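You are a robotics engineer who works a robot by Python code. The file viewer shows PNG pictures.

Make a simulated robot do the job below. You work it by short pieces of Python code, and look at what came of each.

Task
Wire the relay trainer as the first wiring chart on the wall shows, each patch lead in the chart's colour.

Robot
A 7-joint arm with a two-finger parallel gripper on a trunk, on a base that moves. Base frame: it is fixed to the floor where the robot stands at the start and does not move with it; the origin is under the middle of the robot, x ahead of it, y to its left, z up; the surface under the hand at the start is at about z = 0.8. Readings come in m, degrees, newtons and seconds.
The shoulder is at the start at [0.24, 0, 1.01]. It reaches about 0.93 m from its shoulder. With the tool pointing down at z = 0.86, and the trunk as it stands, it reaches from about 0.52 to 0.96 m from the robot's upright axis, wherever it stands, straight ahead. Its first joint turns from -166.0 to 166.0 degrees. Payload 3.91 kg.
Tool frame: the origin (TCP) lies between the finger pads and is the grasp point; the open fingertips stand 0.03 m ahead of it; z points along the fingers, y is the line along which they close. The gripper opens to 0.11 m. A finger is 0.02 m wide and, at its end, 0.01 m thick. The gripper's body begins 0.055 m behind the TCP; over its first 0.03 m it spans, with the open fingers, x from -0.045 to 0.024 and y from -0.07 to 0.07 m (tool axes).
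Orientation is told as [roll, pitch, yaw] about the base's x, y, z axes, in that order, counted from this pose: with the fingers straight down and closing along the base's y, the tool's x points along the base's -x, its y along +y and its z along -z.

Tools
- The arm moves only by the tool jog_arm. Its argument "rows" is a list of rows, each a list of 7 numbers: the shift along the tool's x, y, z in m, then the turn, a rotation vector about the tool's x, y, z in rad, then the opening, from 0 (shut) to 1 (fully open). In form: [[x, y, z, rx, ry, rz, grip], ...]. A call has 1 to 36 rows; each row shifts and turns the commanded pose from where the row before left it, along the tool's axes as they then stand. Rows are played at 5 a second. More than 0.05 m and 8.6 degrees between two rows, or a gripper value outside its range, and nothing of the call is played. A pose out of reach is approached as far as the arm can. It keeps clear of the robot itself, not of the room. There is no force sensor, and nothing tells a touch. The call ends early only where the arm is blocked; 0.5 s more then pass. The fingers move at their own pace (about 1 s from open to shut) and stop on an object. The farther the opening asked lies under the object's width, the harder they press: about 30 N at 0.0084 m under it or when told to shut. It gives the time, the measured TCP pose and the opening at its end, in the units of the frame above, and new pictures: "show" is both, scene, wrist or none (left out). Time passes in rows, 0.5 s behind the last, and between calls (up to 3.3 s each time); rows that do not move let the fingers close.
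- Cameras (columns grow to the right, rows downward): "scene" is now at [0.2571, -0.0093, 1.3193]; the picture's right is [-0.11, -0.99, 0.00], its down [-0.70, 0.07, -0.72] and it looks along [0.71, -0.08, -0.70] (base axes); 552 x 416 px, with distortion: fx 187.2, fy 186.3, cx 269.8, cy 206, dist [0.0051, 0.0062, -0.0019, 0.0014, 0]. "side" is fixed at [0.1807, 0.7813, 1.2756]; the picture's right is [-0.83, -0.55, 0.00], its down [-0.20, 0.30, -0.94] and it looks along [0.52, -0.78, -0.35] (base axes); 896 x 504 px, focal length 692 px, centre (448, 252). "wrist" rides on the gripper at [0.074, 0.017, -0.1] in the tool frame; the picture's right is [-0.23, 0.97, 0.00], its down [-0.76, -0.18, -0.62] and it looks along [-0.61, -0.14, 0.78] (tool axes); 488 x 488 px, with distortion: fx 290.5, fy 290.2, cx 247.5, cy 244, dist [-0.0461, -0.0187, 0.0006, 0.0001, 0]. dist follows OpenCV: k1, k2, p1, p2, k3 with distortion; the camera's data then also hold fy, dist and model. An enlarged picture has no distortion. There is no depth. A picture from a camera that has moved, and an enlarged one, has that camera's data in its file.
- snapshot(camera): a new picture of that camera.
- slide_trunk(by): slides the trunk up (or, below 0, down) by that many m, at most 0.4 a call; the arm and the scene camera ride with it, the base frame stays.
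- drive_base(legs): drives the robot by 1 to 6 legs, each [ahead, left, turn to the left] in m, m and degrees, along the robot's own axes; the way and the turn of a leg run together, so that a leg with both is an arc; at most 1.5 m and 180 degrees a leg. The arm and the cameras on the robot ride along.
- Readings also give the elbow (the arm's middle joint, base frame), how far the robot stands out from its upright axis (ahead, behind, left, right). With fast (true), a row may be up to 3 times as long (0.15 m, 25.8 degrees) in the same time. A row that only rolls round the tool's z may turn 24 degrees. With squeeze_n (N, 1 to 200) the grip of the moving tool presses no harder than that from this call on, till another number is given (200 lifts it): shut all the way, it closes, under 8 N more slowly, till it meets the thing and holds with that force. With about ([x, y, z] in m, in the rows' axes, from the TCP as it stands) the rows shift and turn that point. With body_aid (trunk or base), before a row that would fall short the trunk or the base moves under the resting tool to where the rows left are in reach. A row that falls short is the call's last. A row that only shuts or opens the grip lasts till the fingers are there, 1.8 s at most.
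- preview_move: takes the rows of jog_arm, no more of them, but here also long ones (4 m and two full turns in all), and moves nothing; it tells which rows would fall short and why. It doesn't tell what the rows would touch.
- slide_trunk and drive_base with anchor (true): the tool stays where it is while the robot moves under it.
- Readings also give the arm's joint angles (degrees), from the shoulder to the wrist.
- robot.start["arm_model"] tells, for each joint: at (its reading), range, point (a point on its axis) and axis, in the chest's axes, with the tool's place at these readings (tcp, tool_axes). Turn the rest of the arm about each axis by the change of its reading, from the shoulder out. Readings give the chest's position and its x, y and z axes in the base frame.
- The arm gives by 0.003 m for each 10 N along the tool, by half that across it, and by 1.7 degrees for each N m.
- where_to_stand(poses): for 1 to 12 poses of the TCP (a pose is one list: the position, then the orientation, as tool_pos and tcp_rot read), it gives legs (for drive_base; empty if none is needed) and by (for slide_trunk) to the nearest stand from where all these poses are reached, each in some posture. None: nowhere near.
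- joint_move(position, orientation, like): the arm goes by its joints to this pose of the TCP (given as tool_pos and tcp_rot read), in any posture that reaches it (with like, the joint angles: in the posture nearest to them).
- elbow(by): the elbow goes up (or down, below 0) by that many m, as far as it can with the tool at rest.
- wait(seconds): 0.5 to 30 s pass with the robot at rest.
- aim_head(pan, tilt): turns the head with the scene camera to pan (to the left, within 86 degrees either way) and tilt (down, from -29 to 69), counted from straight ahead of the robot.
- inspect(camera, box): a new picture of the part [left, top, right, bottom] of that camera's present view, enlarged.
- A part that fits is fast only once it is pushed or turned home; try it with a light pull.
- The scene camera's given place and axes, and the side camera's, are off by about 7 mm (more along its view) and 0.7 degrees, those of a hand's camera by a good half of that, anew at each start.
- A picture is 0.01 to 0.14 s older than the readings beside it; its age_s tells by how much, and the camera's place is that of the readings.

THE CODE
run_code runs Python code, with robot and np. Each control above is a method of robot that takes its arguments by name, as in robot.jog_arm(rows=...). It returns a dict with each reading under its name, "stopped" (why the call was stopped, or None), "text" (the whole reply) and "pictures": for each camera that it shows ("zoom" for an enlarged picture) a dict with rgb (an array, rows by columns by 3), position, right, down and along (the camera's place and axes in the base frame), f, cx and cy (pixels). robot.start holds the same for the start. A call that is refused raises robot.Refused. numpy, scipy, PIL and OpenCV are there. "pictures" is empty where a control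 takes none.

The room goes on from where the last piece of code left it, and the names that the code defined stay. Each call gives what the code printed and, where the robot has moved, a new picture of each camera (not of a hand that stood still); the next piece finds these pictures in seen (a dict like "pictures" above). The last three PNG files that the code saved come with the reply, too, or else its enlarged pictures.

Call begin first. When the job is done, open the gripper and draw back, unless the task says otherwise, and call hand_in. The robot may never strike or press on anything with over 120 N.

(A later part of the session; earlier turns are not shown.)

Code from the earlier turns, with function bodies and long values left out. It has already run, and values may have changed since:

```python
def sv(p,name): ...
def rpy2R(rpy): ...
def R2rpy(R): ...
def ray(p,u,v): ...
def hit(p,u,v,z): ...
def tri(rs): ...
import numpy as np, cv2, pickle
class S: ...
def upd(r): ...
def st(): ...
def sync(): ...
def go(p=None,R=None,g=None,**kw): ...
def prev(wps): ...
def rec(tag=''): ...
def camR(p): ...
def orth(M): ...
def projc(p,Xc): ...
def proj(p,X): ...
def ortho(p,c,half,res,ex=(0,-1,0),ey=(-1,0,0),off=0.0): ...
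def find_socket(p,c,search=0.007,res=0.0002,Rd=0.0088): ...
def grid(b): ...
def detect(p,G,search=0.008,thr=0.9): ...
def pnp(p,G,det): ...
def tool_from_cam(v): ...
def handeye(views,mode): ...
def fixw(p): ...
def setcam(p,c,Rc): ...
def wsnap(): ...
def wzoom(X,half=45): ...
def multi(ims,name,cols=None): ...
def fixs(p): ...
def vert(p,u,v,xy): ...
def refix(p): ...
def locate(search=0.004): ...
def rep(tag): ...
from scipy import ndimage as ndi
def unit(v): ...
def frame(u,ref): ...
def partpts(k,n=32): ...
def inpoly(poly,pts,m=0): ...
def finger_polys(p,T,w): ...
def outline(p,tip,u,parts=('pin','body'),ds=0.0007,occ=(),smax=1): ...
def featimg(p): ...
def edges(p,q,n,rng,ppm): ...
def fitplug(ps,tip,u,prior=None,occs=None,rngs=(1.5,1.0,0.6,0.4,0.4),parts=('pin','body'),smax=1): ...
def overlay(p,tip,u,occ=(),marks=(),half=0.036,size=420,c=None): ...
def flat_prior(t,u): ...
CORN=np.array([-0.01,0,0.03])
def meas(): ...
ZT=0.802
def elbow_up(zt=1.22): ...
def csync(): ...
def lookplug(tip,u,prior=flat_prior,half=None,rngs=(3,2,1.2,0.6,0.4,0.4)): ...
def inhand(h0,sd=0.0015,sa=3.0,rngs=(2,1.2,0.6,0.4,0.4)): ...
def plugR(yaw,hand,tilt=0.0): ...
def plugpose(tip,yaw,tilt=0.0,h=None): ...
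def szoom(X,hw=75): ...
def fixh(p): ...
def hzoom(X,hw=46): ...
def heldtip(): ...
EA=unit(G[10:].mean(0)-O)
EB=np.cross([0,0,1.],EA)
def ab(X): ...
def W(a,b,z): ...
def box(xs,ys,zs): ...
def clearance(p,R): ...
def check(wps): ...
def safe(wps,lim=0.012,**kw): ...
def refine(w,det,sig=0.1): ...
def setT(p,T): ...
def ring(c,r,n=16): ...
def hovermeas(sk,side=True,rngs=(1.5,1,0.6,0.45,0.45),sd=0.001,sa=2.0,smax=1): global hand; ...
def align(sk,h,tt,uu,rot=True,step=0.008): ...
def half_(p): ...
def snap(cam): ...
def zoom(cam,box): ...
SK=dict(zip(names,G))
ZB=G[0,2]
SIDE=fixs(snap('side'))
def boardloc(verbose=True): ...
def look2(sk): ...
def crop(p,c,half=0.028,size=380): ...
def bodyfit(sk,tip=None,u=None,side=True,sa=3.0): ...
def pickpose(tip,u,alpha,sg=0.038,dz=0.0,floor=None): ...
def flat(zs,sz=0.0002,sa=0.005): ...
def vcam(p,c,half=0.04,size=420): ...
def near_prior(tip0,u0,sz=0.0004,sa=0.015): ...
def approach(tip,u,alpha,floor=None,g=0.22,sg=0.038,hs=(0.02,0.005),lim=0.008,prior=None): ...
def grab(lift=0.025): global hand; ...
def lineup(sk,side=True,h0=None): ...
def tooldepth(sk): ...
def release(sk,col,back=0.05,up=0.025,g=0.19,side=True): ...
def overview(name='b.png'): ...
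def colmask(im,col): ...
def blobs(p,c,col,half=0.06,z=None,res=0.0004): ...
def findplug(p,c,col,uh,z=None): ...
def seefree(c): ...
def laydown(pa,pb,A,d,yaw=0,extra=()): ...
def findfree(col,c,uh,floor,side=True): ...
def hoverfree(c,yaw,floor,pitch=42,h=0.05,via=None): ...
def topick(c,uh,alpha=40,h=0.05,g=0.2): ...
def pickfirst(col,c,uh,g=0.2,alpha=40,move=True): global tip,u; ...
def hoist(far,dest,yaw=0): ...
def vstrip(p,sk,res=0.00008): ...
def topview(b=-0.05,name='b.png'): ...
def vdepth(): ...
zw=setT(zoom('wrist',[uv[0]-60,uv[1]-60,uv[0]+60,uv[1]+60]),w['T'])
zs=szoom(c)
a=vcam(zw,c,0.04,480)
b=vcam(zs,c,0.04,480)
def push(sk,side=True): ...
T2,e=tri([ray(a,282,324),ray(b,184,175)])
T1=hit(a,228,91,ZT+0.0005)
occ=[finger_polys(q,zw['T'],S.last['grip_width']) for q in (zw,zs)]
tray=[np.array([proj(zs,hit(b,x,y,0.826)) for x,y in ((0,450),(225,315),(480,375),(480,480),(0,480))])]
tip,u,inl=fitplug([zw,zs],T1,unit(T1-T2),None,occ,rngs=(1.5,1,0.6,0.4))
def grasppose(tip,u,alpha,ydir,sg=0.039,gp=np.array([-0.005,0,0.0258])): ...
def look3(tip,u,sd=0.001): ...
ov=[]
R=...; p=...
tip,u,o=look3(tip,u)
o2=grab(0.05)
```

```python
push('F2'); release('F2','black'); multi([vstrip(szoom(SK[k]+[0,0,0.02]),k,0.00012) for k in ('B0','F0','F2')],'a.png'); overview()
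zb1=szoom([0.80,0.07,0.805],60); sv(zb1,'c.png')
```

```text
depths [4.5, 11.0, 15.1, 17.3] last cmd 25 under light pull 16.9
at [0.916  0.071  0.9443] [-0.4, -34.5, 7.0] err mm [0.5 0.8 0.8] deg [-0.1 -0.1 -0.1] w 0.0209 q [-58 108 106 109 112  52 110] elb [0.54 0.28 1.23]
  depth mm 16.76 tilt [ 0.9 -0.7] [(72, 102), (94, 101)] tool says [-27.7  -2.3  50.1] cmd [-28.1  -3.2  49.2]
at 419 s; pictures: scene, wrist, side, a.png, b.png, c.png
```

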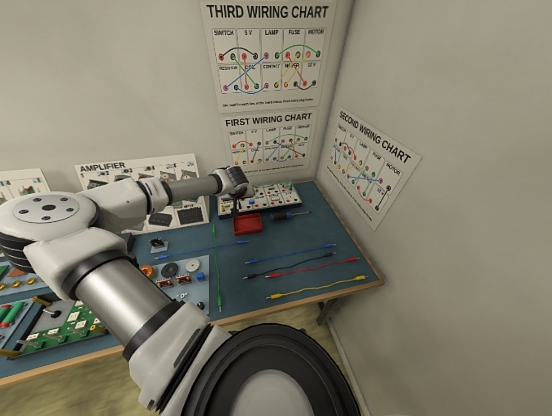

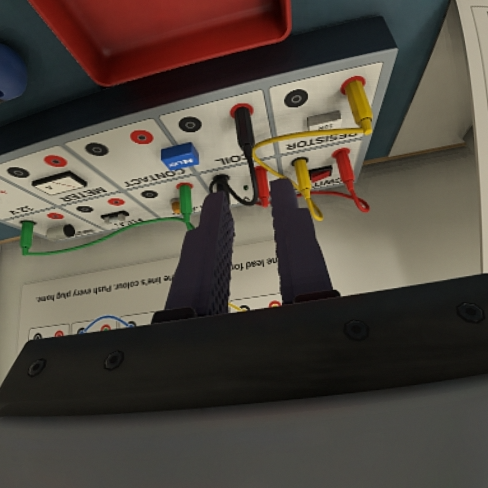

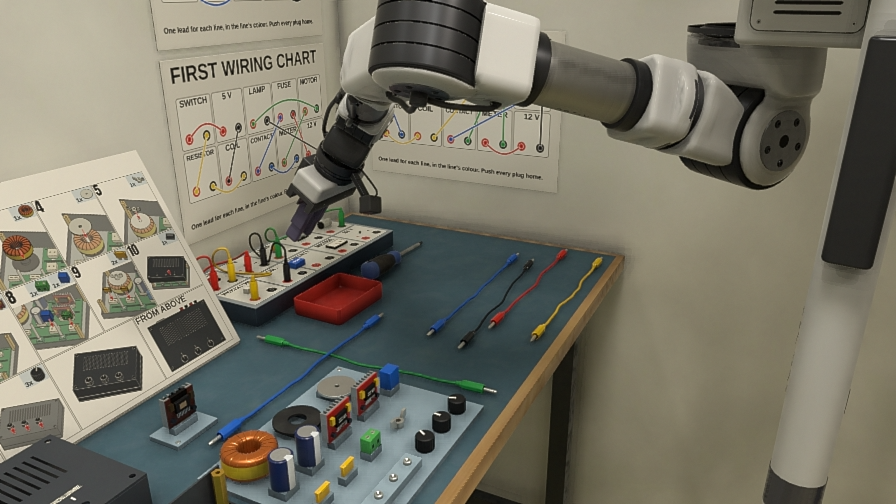

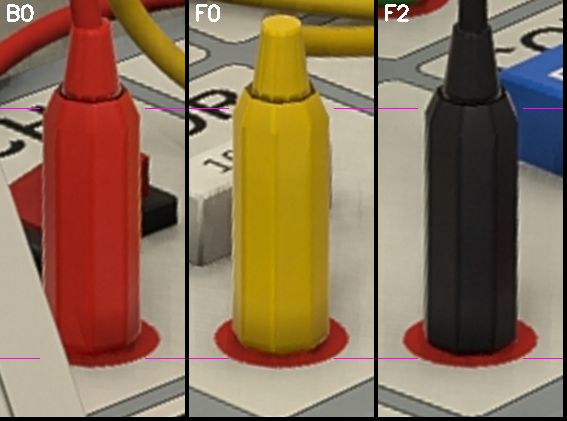

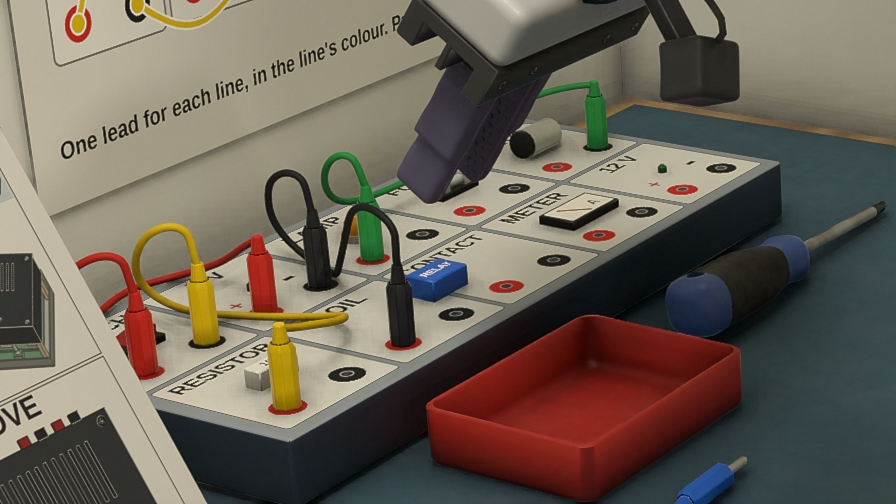

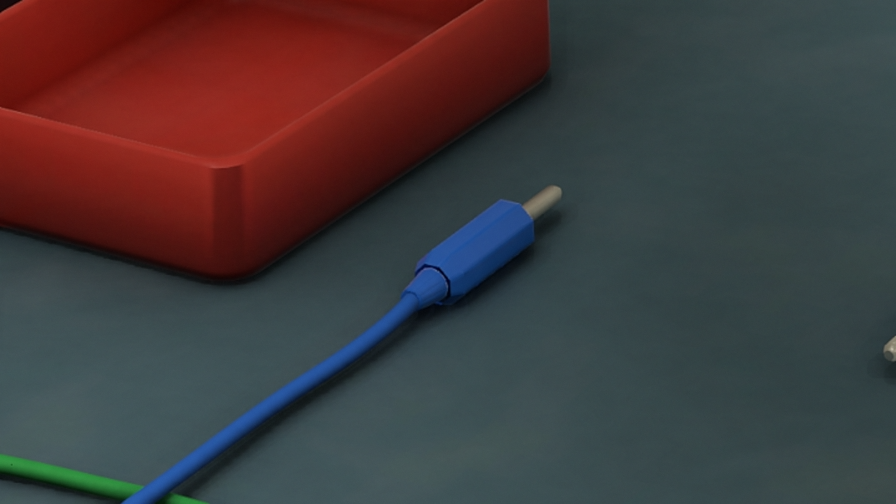

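```python
t_=hit(zb1,560,190,0.8075); r_=hit(zb1,432,283,0.8075); u_=unit(t_-r_); c_=t_-u_*0.032; print(t_,u_, hit(SIDE,208,443,0.8075),hit(SIDE,232,425,0.8075))
topick(c_[:2],u_); elbow_up(1.16)
pickfirst('blue',c_[:2],u_,move=False)
```

```text
[0.7973 0.0384 0.8075] [ 0.1101 -0.9939 -0.    ] [0.7533 0.3992 0.8075] [0.758  0.3623 0.8075]
clear {'back': 0.232, 'right': 0.265, 'poster': 0.111, 'board': 0.093, 'table': 0.077}
at [0.7911 0.0932 0.8778] [-0.1, 50.0, 96.1] err mm [-0.2  0.5  0.1] deg [ 0.  -0.1 -0.1] w 0.0209 q [-80  76  96  99  57  68  75] elb [0.43 0.34 1.04]
elbow [0.454 0.344 1.156]
Traceback (most recent call last):
  File "code71", line 4, in <module>
    pickfirst('blue',c_[:2],u_,move=False)
    ~~~~~~~~~^^^^^^^^^^^^^^^^^^^^^^^^^^^^^
  File "code54", line 6, in pickfirst
    tip,u=findplug(z,c,col,uh)
          ~~~~~~~~^^^^^^^^^^^^
  File "code45", line 3, in findplug
    b,im=blobs(p,c,col,z=z); cc,d,A=b[0]; d=d*np.sign(d@np.array(uh)); print('blob',cc,d,round(A),'off',np.round((cc[:2]-np.array(c[:2]))*1e3))
                                    ~^^^
IndexError: list index out of range
at 426 s; pictures: scene, wrist, side, 878_zoom.png
```

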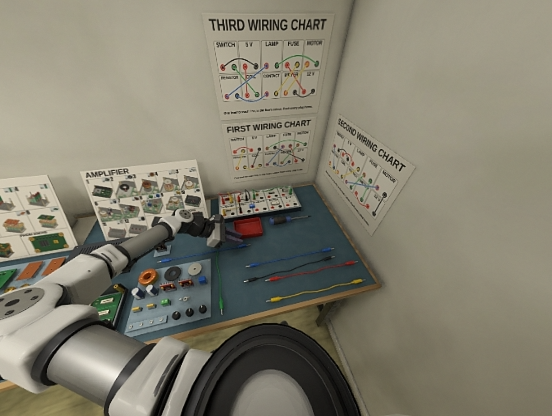

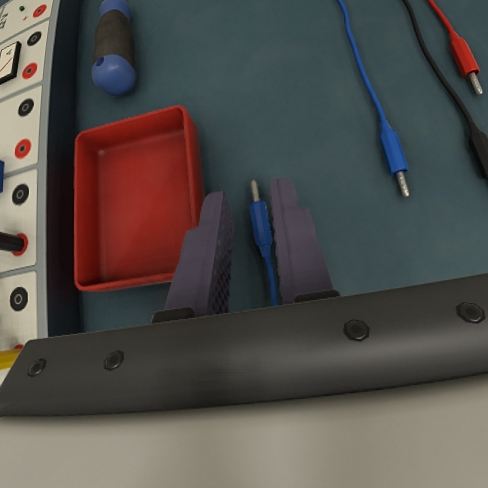

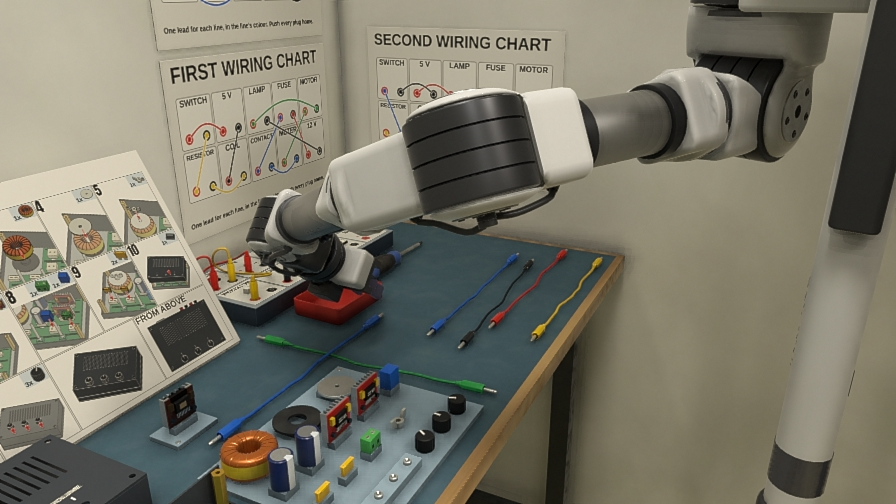

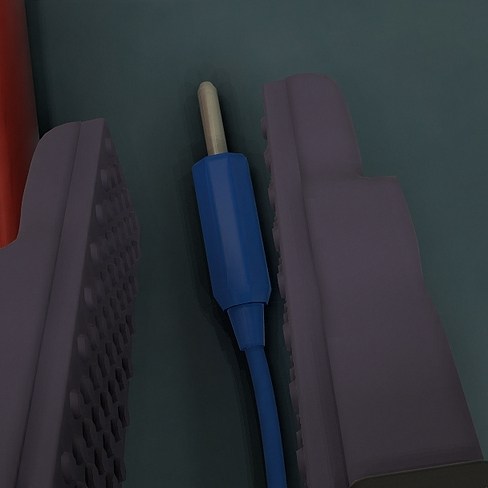

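```python
z=wzoom([c_[0],c_[1],0.8075],70)
hsv=cv2.cvtColor(z['rgb'],cv2.COLOR_RGB2HSV); print(hsv[230,205:260:6],hsv[230,170],hsv[230,320])
_cm=colmask
def colmask(im,col):
    if col=='blue':
        hsv=cv2.cvtColor(cv2.GaussianBlur(im,(0,0),1.0),cv2.COLOR_RGB2HSV).astype(int); h,s,v=hsv[...,0],hsv[...,1],hsv[...,2]
        return (h>102)&(h<122)&(s>100)&(v>40)
    return _cm(im,col)
pickfirst('blue',c_[:2],u_,move=False)
```

```text
[[108 195  90]
 [109 188  91]
 [108 201  95]
 [110 138 111]
 [110 141 114]
 [110 146 115]
 [108 199 109]
 [108 196 103]
 [108 201 103]
 [107 159  90]] [93 60 47] [138  36  86]
blob [0.7959 0.068  0.8075] [ 0.1345 -0.9909 -0.    ] 374 off [ 2. -2.]
plug tip [0.7988 0.037  0.8075] u [ 0.1226 -0.9925  0.0003] inl [(143, 150)] moved [-1.4  0.7 -0. ]
plug tip [0.7993 0.0375 0.8077] u [ 0.1234 -0.9923  0.0048] inl [(139, 149)] moved [0.5 0.5 0.3]
plug tip [0.7998 0.0366 0.8076] u [ 0.1223 -0.9925  0.0018] inl [(139, 149)] moved [ 0.5 -0.9 -0.2]
corner [0.7948 0.0749 0.8005] grasp pt in tool [-4.2 -0.3 26. ] elbow [0.4628, 0.3346, 1.118]
q [-73.4, 86.4, 116.4, 93.4, 37.3, 51.9, 94.1]
width 0.01
in hand tip [19.8401  0.0964 56.2137] u [ 0.6498 -0.0054  0.7601] alpha 40.5 grasp pt [-4.8537  0.3017 27.3316] [(80, 85)]
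at 432 s; pictures: scene, wrist, side, c.png
```

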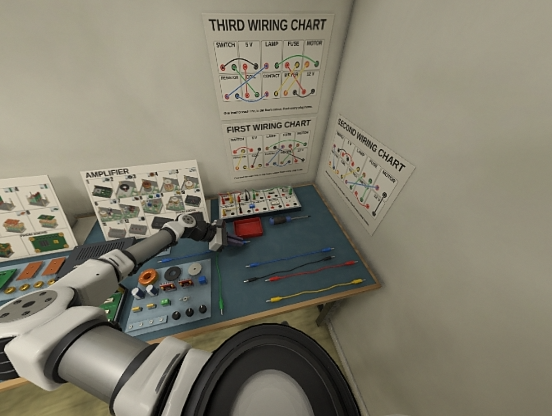

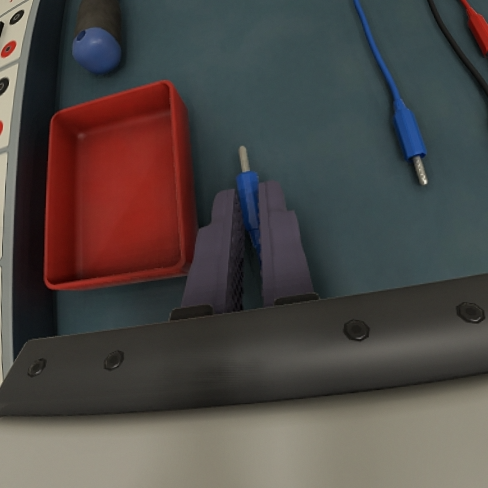

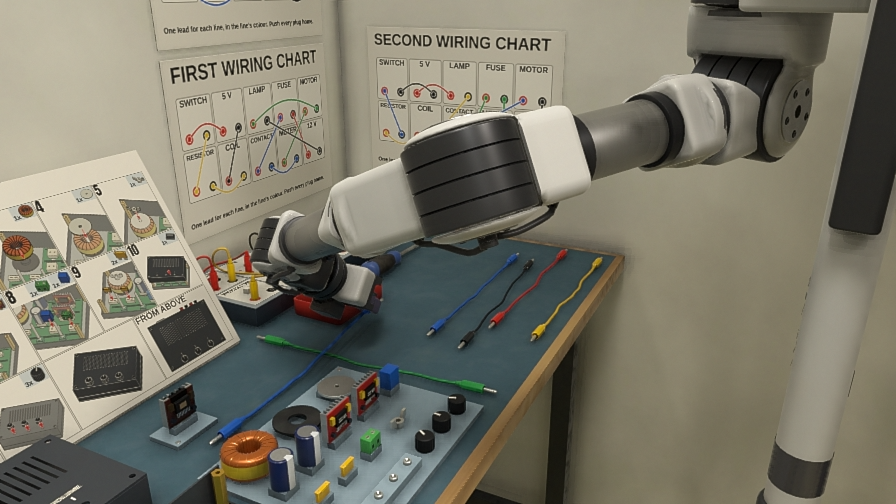

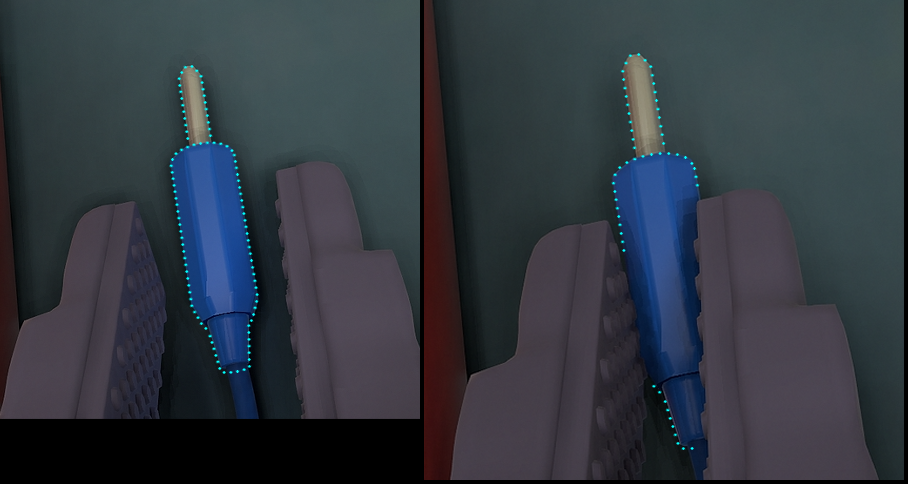

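```python
safe([([0.785,0.17,0.96],rpy2R([0,25,90])),([0.77,0.25,1.05],rpy2R([0,5,70])),([0.76,0.29,1.13],rpy2R([0,-10,55])),([0.76,0.29,1.17],rpy2R([0,-15,50]))],step=0.015,ang=5,settle=4)
sv(snap('side'),'b.png')
safe([plugpose([0.80,0.05,1.11],25),plugpose([0.94,-0.17,1.085],0)],step=0.018,ang=5,settle=10)
a,b=seefree([0.99,-0.17,0.89]); multi([a,b],'a.png')
```

```text
clear {'back': 0.276, 'right': 0.496, 'poster': 0.102, 'board': 0.084, 'table': 0.065}
at [0.761  0.2875 1.1689] [0.0, -15.0, 49.8] err mm [ 1.  -2.5 -1.1] deg [-0.  -0.  -0.2] w 0.01 q [-86 111  75 100  80  94 113] elb [0.38 0.33 1.29]
clear {'back': 0.263, 'right': 0.143, 'poster': 0.348, 'board': 0.345, 'table': 0.345}
at [ 0.9182 -0.1718  1.1401] [0.5, -40.7, -0.5] err mm [-0.3 -1.4 -0.5] deg [ 0.1 -0.2 -0.2] w 0.01 q [-33 108  82 101 109  81 108] elb [0.64 0.16 1.26]
at 447 s; pictures: scene, wrist, side, b.png, a.png
```

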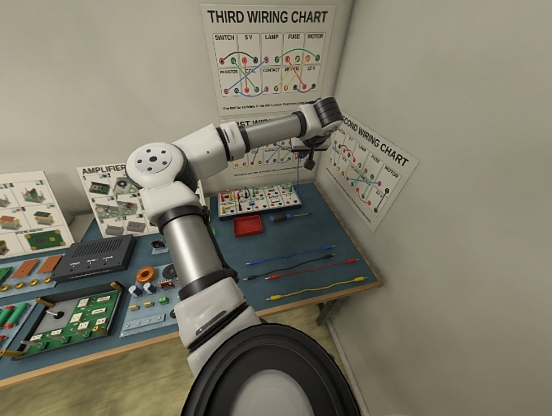

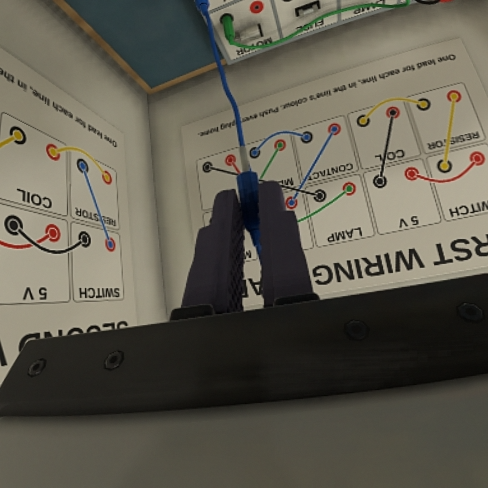

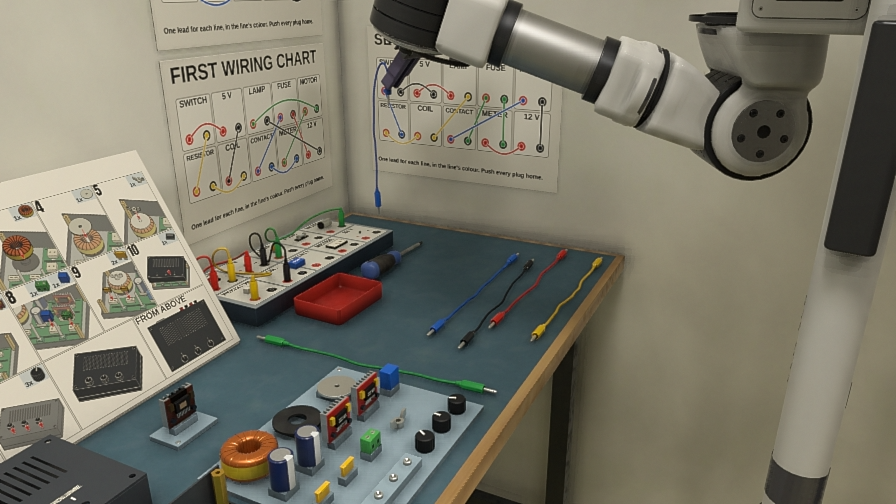

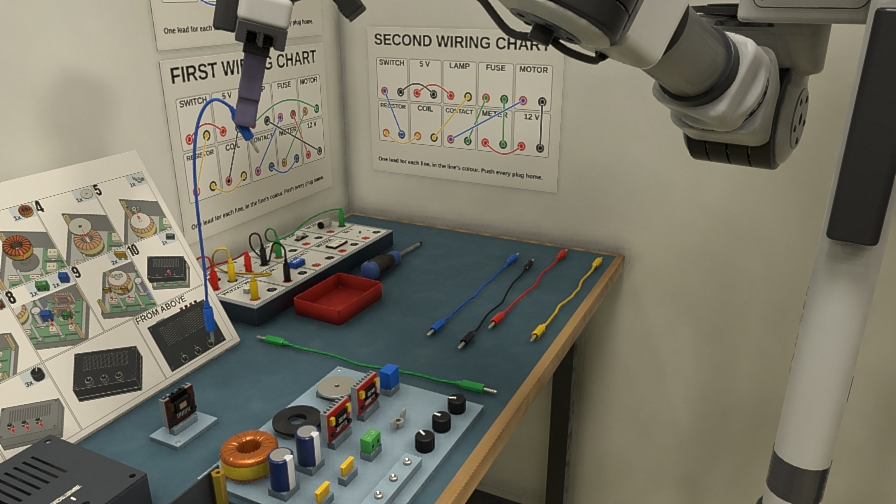

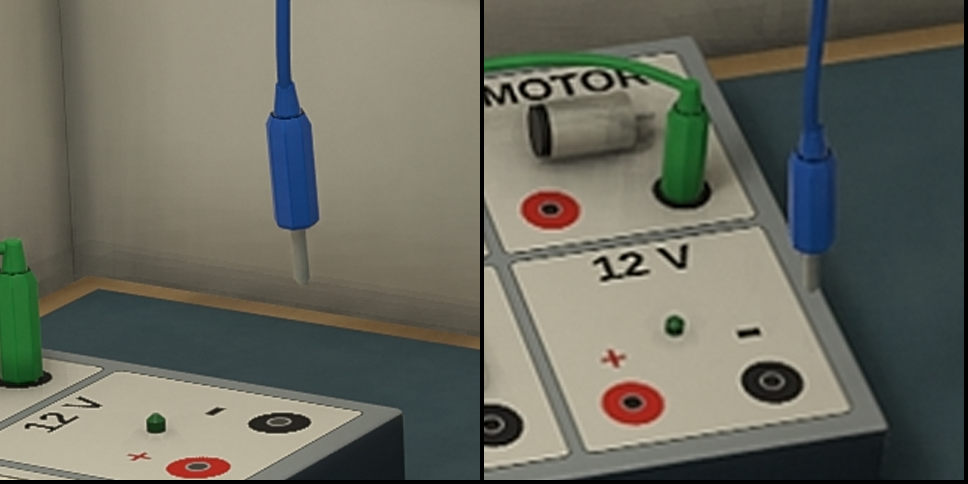

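```python
def blobpx(q,col):
    m=colmask(q['rgb'],col).astype(np.uint8); k=int(0.008/0.00025)|1
    m=cv2.morphologyEx(m,cv2.MORPH_OPEN,cv2.getStructuringElement(cv2.MORPH_ELLIPSE,(k,k)))
    n,lb,stt,cen=cv2.connectedComponentsWithStats(m)
    c=[(np.linalg.norm(cen[i]-[240,200]),cen[i]) for i in range(1,n) if stt[i,4]>2000 and stt[i,3]>1.5*stt[i,2]]
    return min(c,key=lambda x:x[0])[1]
def hang(col,c,n=3):
    out=[]
    for k in range(n):
        upd(robot.wait(seconds=2.2 if k==0 else 0.5)); a,b=seefree(c)
        X,e=tri([ray(a,*blobpx(a,col)),ray(b,*blobpx(b,col))]); out.append(X); print(X,np.round(e[0],4))
    multi([a,b],'a.png')
    return np.mean(out,0)-[0,0,0.032]
ft=hang('blue',[0.985,-0.19,0.89]); print(ft-heldtip())
```

```text
[ 0.9785 -0.171   0.8996] 0.0001
[ 0.9785 -0.171   0.8996] 0.0001
[ 0.9785 -0.171   0.8996] 0.0001
[ 0.0385 -0.0006 -0.2181]
at 453 s; pictures: scene, wrist, side, a.png
```

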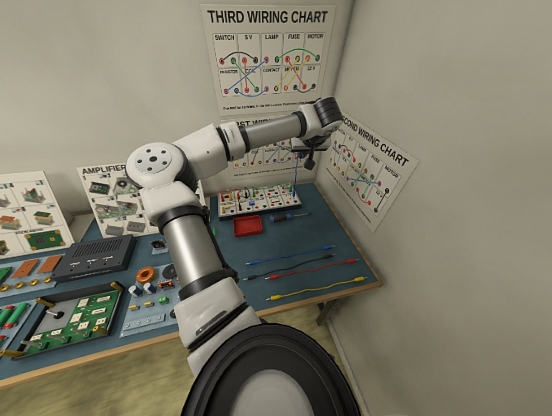

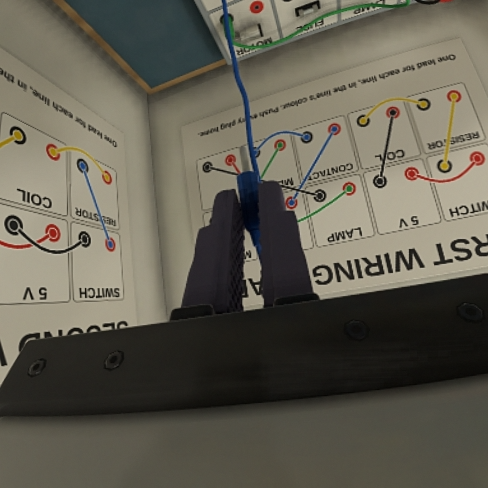

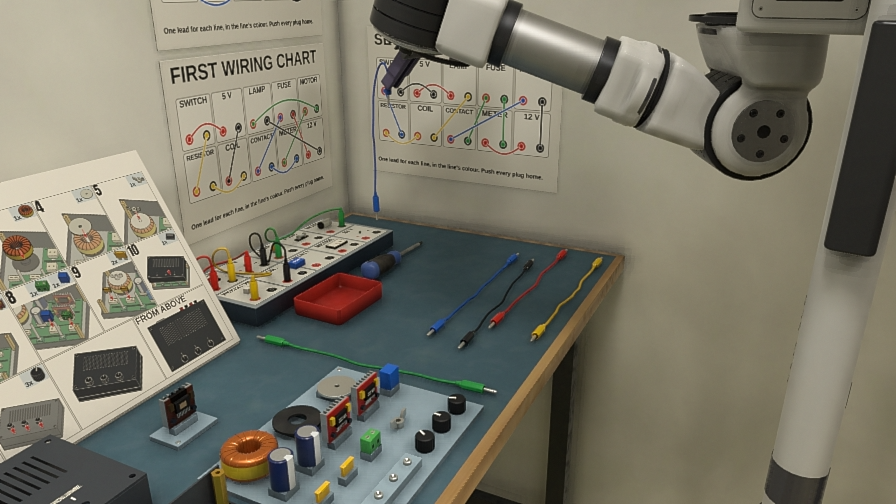

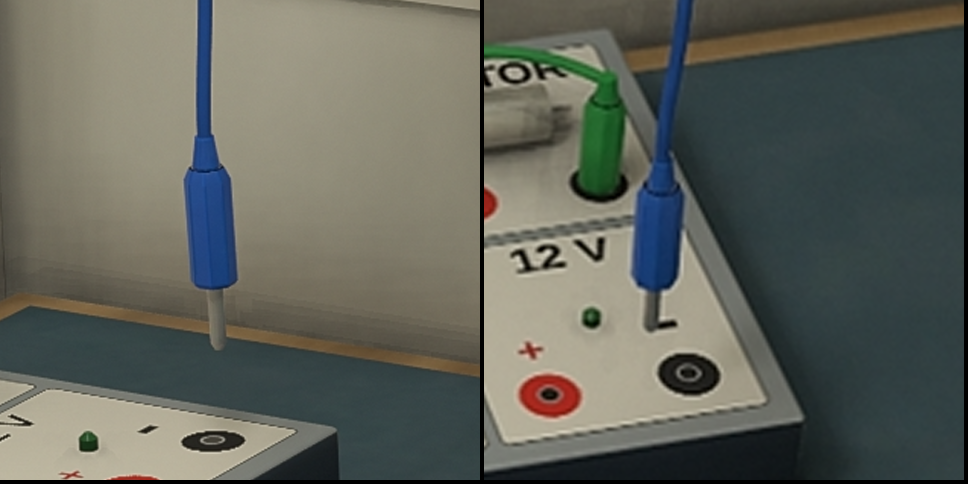

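```python
def laydown2(ft,A,d,yaw=0):
    off=ft-heldtip(); A=np.array(A); d=unit([d[0],d[1],0]); Z=np.array([0,0,1.]); h=A-off
    safe([plugpose(h+0.02*Z,yaw)],step=0.004,settle=2,quiet=True); upd(robot.wait(seconds=4))
    safe([plugpose(h,yaw),plugpose(h+0.03*d-0.008*Z,yaw),plugpose(h+0.055*d-0.03*Z,yaw),plugpose(h+0.07*d-0.065*Z,yaw)],step=0.005,settle=2,quiet=True)
laydown2(ft,W(0.006,-0.186,ZB),EB)
elbow_up(1.26); overview('c.png')
safe([plugpose(W(-0.015,-0.06,0.94),5),plugpose(W(0.035,-0.048,0.895),10),plugpose(SK['B6']+[0,0,0.028],10)],step=0.01,ang=3,settle=3)
elbow_up(1.22)
overview(); lineup('B6')
```

```text
elbow [0.623 0.173 1.258]
clear {'back': 0.132, 'right': 0.184, 'poster': 0.222, 'board': 0.102, 'table': 0.123}
at [ 1.0381 -0.0714  0.9169] [0.9, -40.5, 9.2] err mm [-1.4 -1.9 -2.1] deg [ 0.4  0.1 -0.2] w 0.01 q [-29  98 108  82 121  59 103] elb [0.66 0.15 1.17]
elbow [0.66  0.128 1.216]
  sockets ['B5', 'B6', 'B8'] corr mm [0.4 0.3 0.6] maxres 0.5
  tip-socket mm [-1.09 -0.1  27.05] tilt deg [-0.1  1.4] inl [(69, 83), (72, 81)] hand tip [19.8  0.7 56.5] alpha 40.3
  sockets ['B5', 'B6', 'B8'] corr mm [-0.9 -0.2 -0.1] maxres 0.7
  tip-socket mm [-0.62 -1.82  8.11] tilt deg [-0.2 -0.4] inl [(75, 84), (70, 79)] hand tip [19.9  0.7 56.4] alpha 40.6
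  sockets ['B5', 'B8'] corr mm [-0.6  0.4  0.4] maxres 0.2
  tip-socket mm [0.85 0.61 3.72] tilt deg [-0.1 -0.4] inl [(73, 85), (72, 79)] hand tip [19.9  0.7 56.4] alpha 40.5
  sockets ['B5', 'B6', 'F7', 'B8'] corr mm [ 0.4 -0.1  0.2] maxres 1.2
  tip-socket mm [-0.37 -0.33  2.74] tilt deg [ 0.2 -0.7] inl [(70, 87), (73, 79)] hand tip [19.7  0.6 56.5] alpha 40.4
at 475 s; pictures: scene, wrist, side, c.png, b.png, a.png
```

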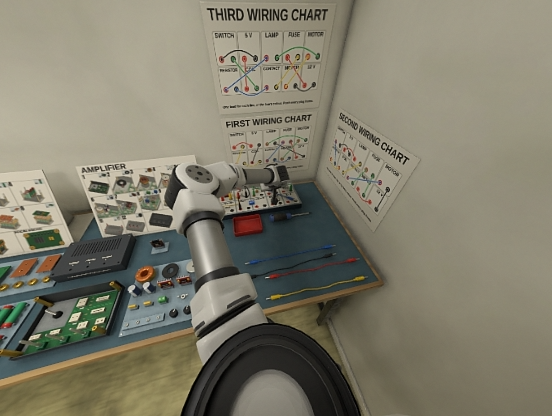

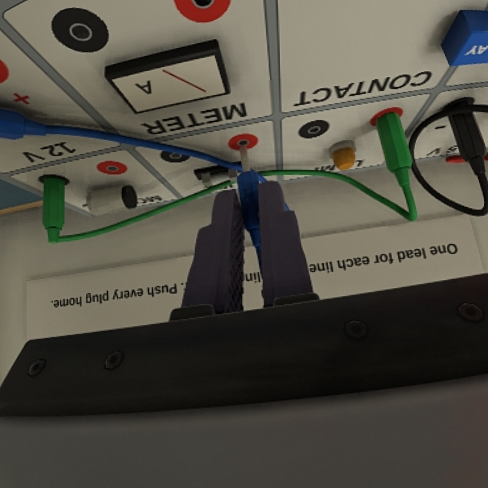

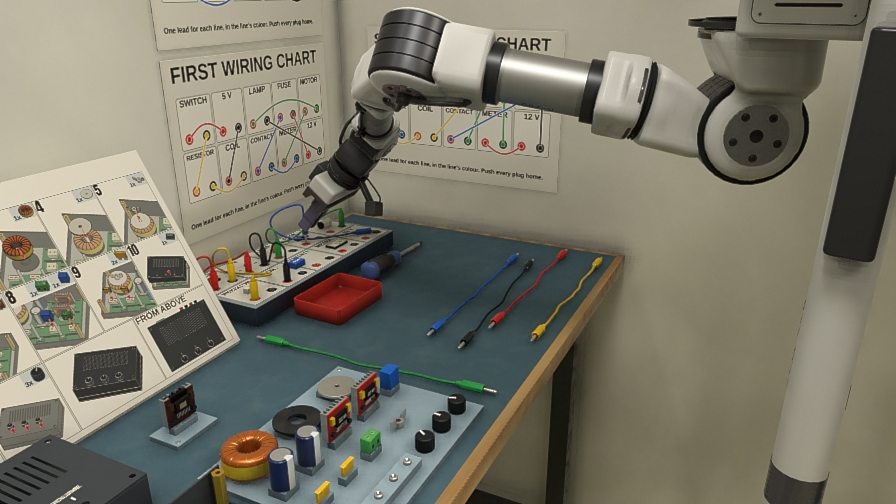

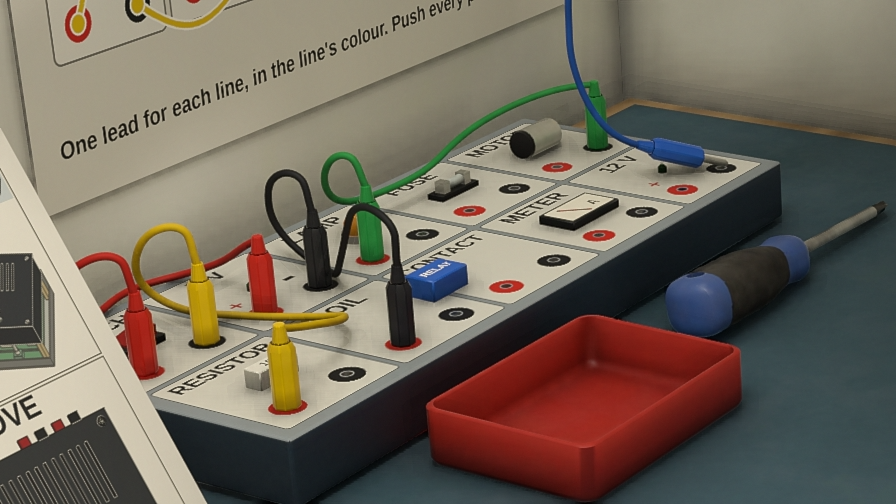

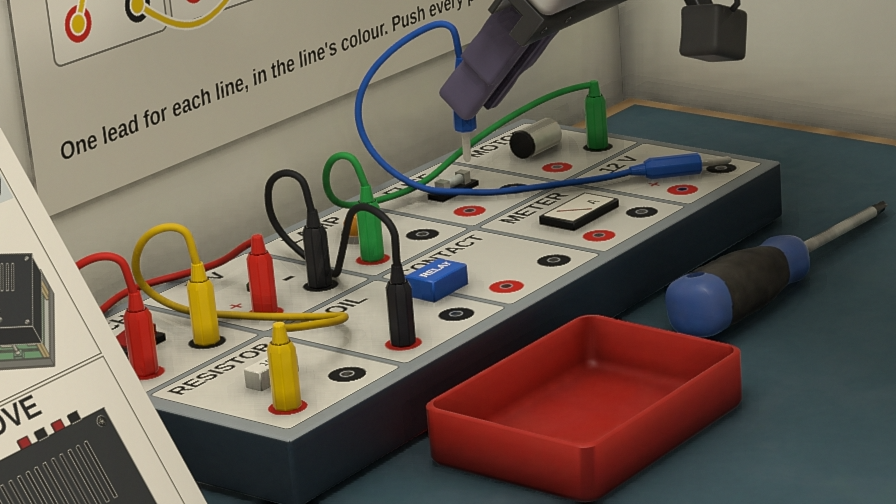

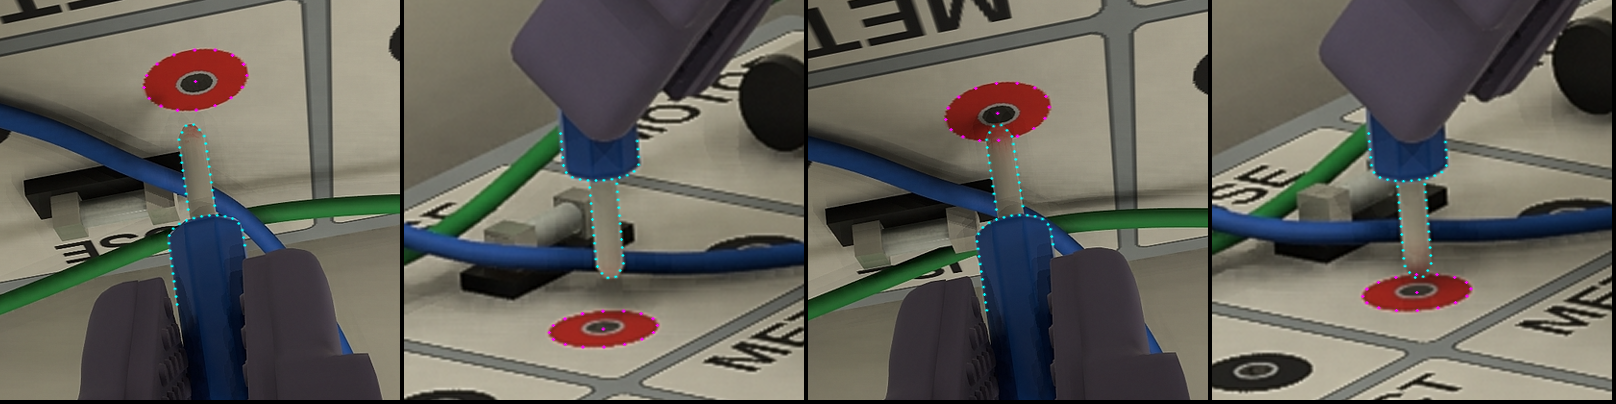

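```python
def cable_near(sk,col,p1,p2,rad=0.022,hmax=0.017):
    m1=ndi.binary_erosion(colmask(p1['rgb'],col),iterations=3); m2=ndi.binary_erosion(colmask(p2['rgb'],col),iterations=3)
    g=np.arange(-rad,rad+1e-6,0.0007); X=np.stack(np.meshgrid(g,g,np.arange(0.001,hmax,0.0007)),-1).reshape(-1,3); P=SK[sk]+X[:,:1]*EA+X[:,1:2]*EB+X[:,2:]*[0,0,1]
    ok=np.ones(len(P),bool)
    for p,m in ((p1,m1),(p2,m2)):
        uv=np.round(proj(p,P)).astype(int); ins=(uv[:,0]>=0)&(uv[:,0]<m.shape[1])&(uv[:,1]>=0)&(uv[:,1]<m.shape[0]); ok&=ins; ok[ins]&=m[uv[ins,1],uv[ins,0]]
    X=X[ok]
    for b in np.arange(-0.02,0.021,0.005):
        s=np.abs(X[:,1]-b)<0.001
        if s.any(): print('b',round(b*1e3),'a',np.round(np.percentile(X[s,0],[5,50,95])*1e3,1),'h',np.round(np.median(X[s,2])*1e3,1))
cable_near('B6','blue',*S.zz)
```

```text
b -20 a [ 0.3  3.2 10.2] h 3.1
b -15 a [ 6.8 15.8 17.1] h 3.1
b -10 a [12.3 16.5 20.7] h 4.5
b -5 a [ 8.1 16.5 20.7] h 5.2
at 475 s; pictures: none, as the robot has not moved
```

```python
push('B6'); release('B6','blue'); multi([vstrip(szoom(SK[k]+[0,0,0.02]),k,0.00012) for k in ('B0','B6')],'c.png'); overview()
hoverfree(W(0.012,-0.145,0),90,ZB,via=[(S.p+[-0.02,0,0.04],None,0.3),(W(-0.02,-0.12,0.99),rpy2R([0,0,55]))])
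tip,u=findfree('blue',W(0.012,-0.15,0),-EB,ZB); print(ab(tip))
```

```text
depths [3.7, 10.7, 16.6, 16.9] last cmd 25 under light pull 16.2
at [ 1.008  -0.0729  0.9381] [-1.3, -40.1, 10.9] err mm [1.  0.8 0.9] deg [-0.   0.4  0.1] w 0.021 q [-30 109 117  90 115  52  93] elb [0.65 0.14 1.23]
  depth mm 16.62 tilt [-0.5 -1.1] [(93, 105), (87, 102)] tool says [-31.   -4.2  46.3] cmd [-32.1  -5.   46. ]
clear {'back': 0.096, 'right': 0.161, 'poster': 0.181, 'board': 0.09, 'table': 0.123}
at [ 1.0059 -0.149   0.9125] [0.1, 42.1, 89.6] err mm [ 2.1 -0.6 -1.9] deg [-0.1  0.1 -0.5] w 0.0327 q [-24  82  87  51  58  71  72] elb [0.67 0.12 1.09]
elbow [0.682 0.069 1.199]
blob [ 1.0075 -0.1653  0.8424] [-0.5901 -0.8074 -0.    ] 339 off [3. 1.]
  hyp 0 [ 0.9883 -0.1915  0.8411] [-0.5985 -0.8011  0.0045] [(132, 138)] [(122, 138), (117, 152)]
  hyp 10.5 [ 0.9891 -0.1916  0.8371] [-0.5726 -0.8075 -0.1417] [(130, 141)] [(128, 138), (55, 150)]
[-0.0071 -0.1734  0.8411]
at 492 s; pictures: scene, wrist, side, c.png, b.png, a.png
```

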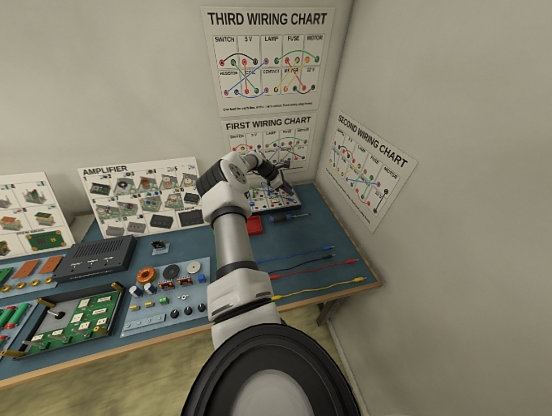

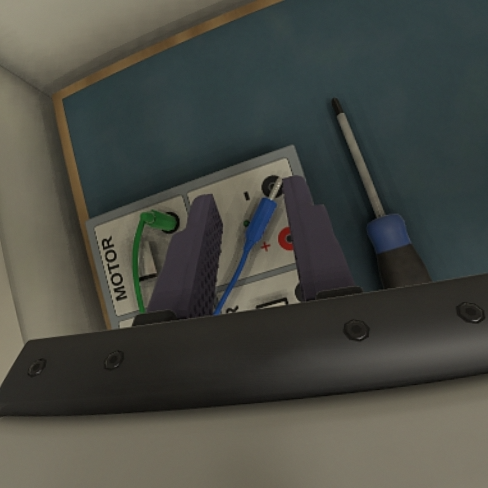

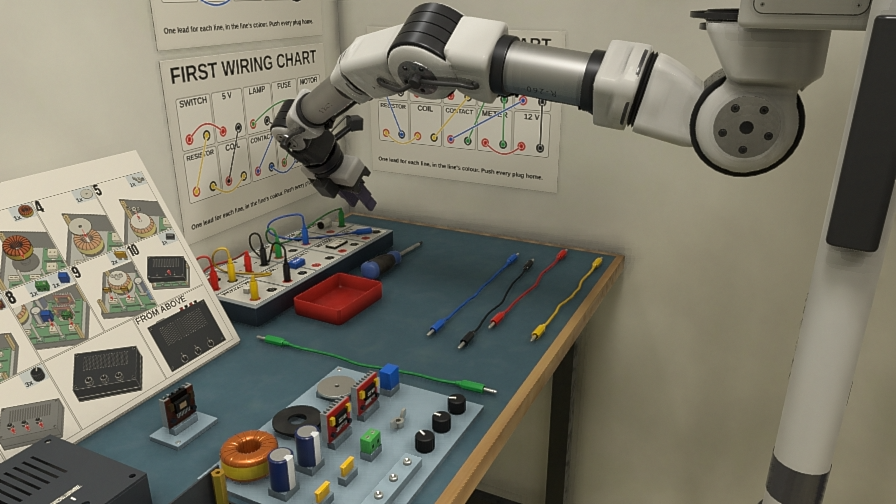

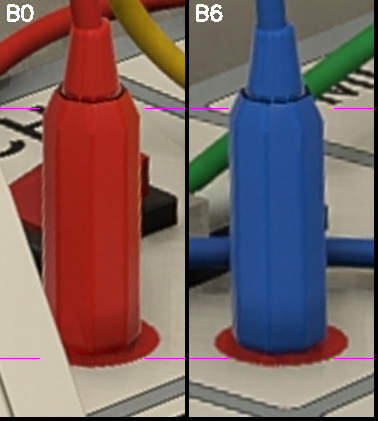

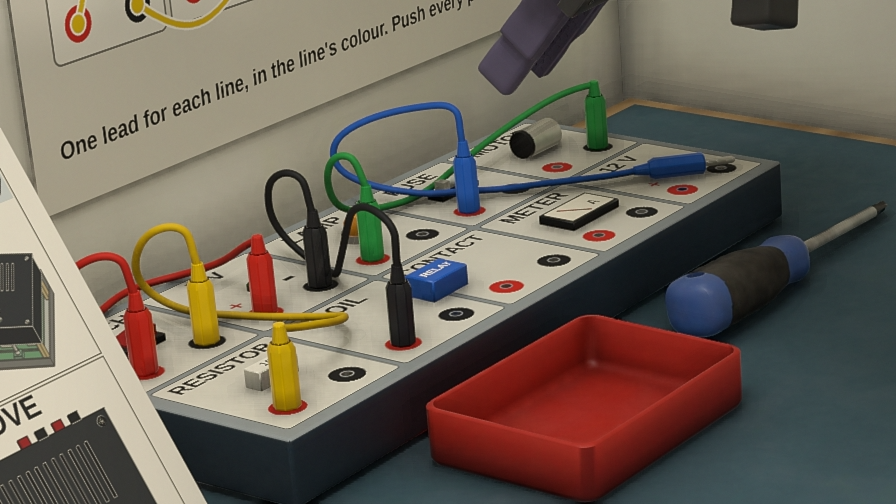

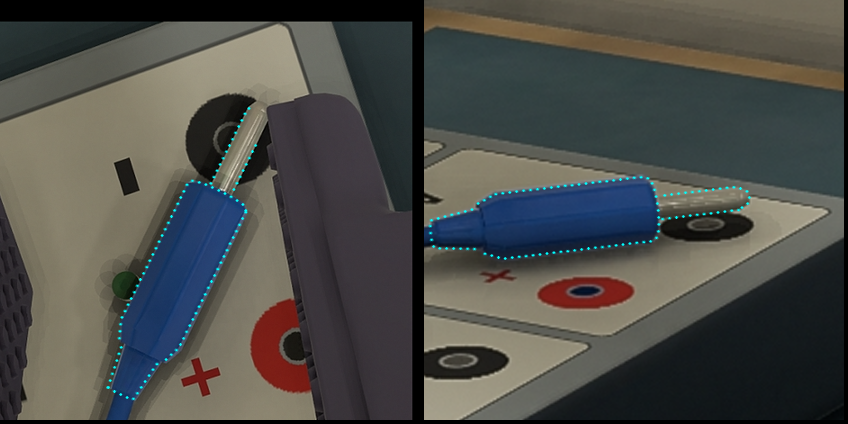

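```python
def vpose(tip,u,s,h,pitch=0):
    uh=unit([u[0],u[1],0]); yaw=np.degrees(np.arctan2(-uh[1],-uh[0])); yaw+=360*(yaw<-70)
    R=rpy2R([0,pitch,yaw]); c=tip-u*s
    return np.array([c[0],c[1],h+0.01*abs(np.sin(np.radians(pitch)))])-R@[0,0,0.03],R
for pit in (0,-6,-12):
    p,R=vpose(tip,u,0.02,ZB+0.03,pit); p2,R2=vpose(tip,u,0.02,ZB+0.0005,pit)
    p3,R3=vpose(W(0.005,-0.183,0.841),unit(-EB+0.12*EA),0.02,ZB+0.0005,pit)
    print(pit,prev([(p,R),(p2,R2),(p3,R3)]),check([(p,R),(p2,R2),(p3,R3)]))
```

```text
0 every row is in reach {'back': np.float64(0.09344809986169295), 'right': np.float64(0.08108010108598143), 'poster': np.float64(0.1949904994202244), 'board': np.float64(0.08550000000000002), 'table': np.float64(0.11889284706877379)}
-6 every row is in reach {'back': np.float64(0.09487115426763049), 'right': np.float64(0.06680511075859766), 'poster': np.float64(0.19725739152945698), 'board': np.float64(0.08357096262055597), 'table': np.float64(0.11696380968932973)}
-12 every row is in reach {'back': np.float64(0.09570848998229656), 'right': np.float64(0.053611164357774875), 'poster': np.float64(0.19953262062013866), 'board': np.float64(0.08073178239092482), 'table': np.float64(0.11412462945969859)}
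at 492 s; pictures: scene, wrist, side
```

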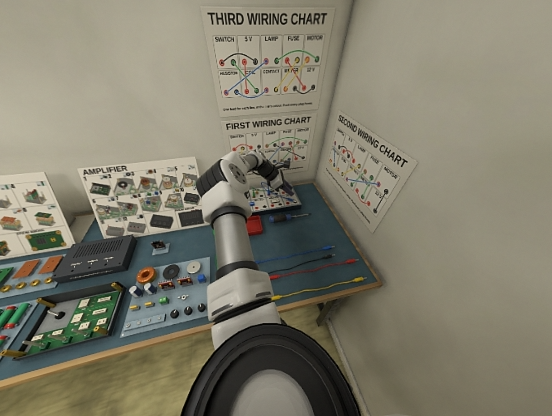

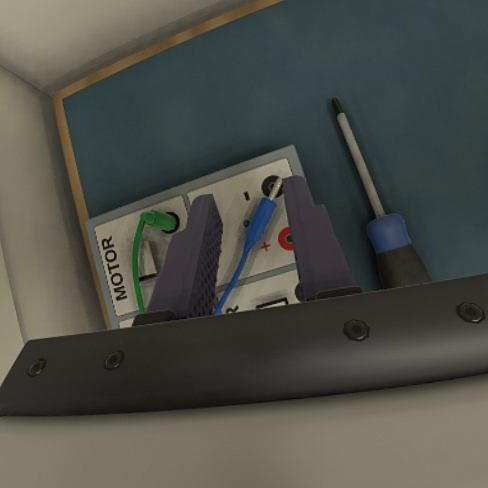

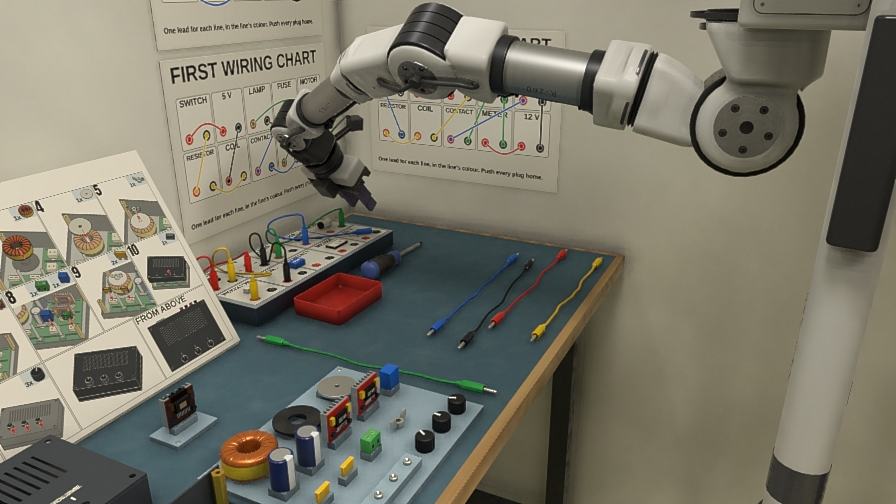

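```python
def vsync():
    w,n=boardloc(False); S.p,S.R=w['T'][0].copy(),w['T'][1].copy(); return w
p,R=vpose(tip,u,0.02,ZB+0.03); safe([(p+[0,0,0.015],R,0.2),(p,R,0.2)],step=0.015,settle=3)
for h in (0.008,0.0008):
    vsync(); p,R=vpose(tip,u,0.02,ZB+h); go(p,R,step=0.005,settle=3,quiet=True)
w=vsync(); print('fingertip',ab(S.p+S.R@[0,0,0.03]),'plug in tool',S.R.T@(tip-S.p)*1e3)
multi([wzoom(tip-u*0.025,60),crop(szoom(tip-u*0.025),tip-u*0.025,0.04,488)],'a.png')
```

```text
clear {'back': 0.093, 'right': 0.125, 'poster': 0.195, 'board': 0.094, 'table': 0.127}
at [ 1.0011 -0.1745  0.8964] [0.0, 0.0, 52.8] err mm [0.9 1.  1. ] deg [-0.  -0.  -0.4] w 0.0221 q [ -3  98 126  43  57  74  94] elb [ 0.69 -0.01  1.19]
fingertip [ 0.0056 -0.159   0.8367] plug in tool [19.2256 -0.7617 25.5663]
at 498 s; pictures: scene, wrist, side, a.png
```

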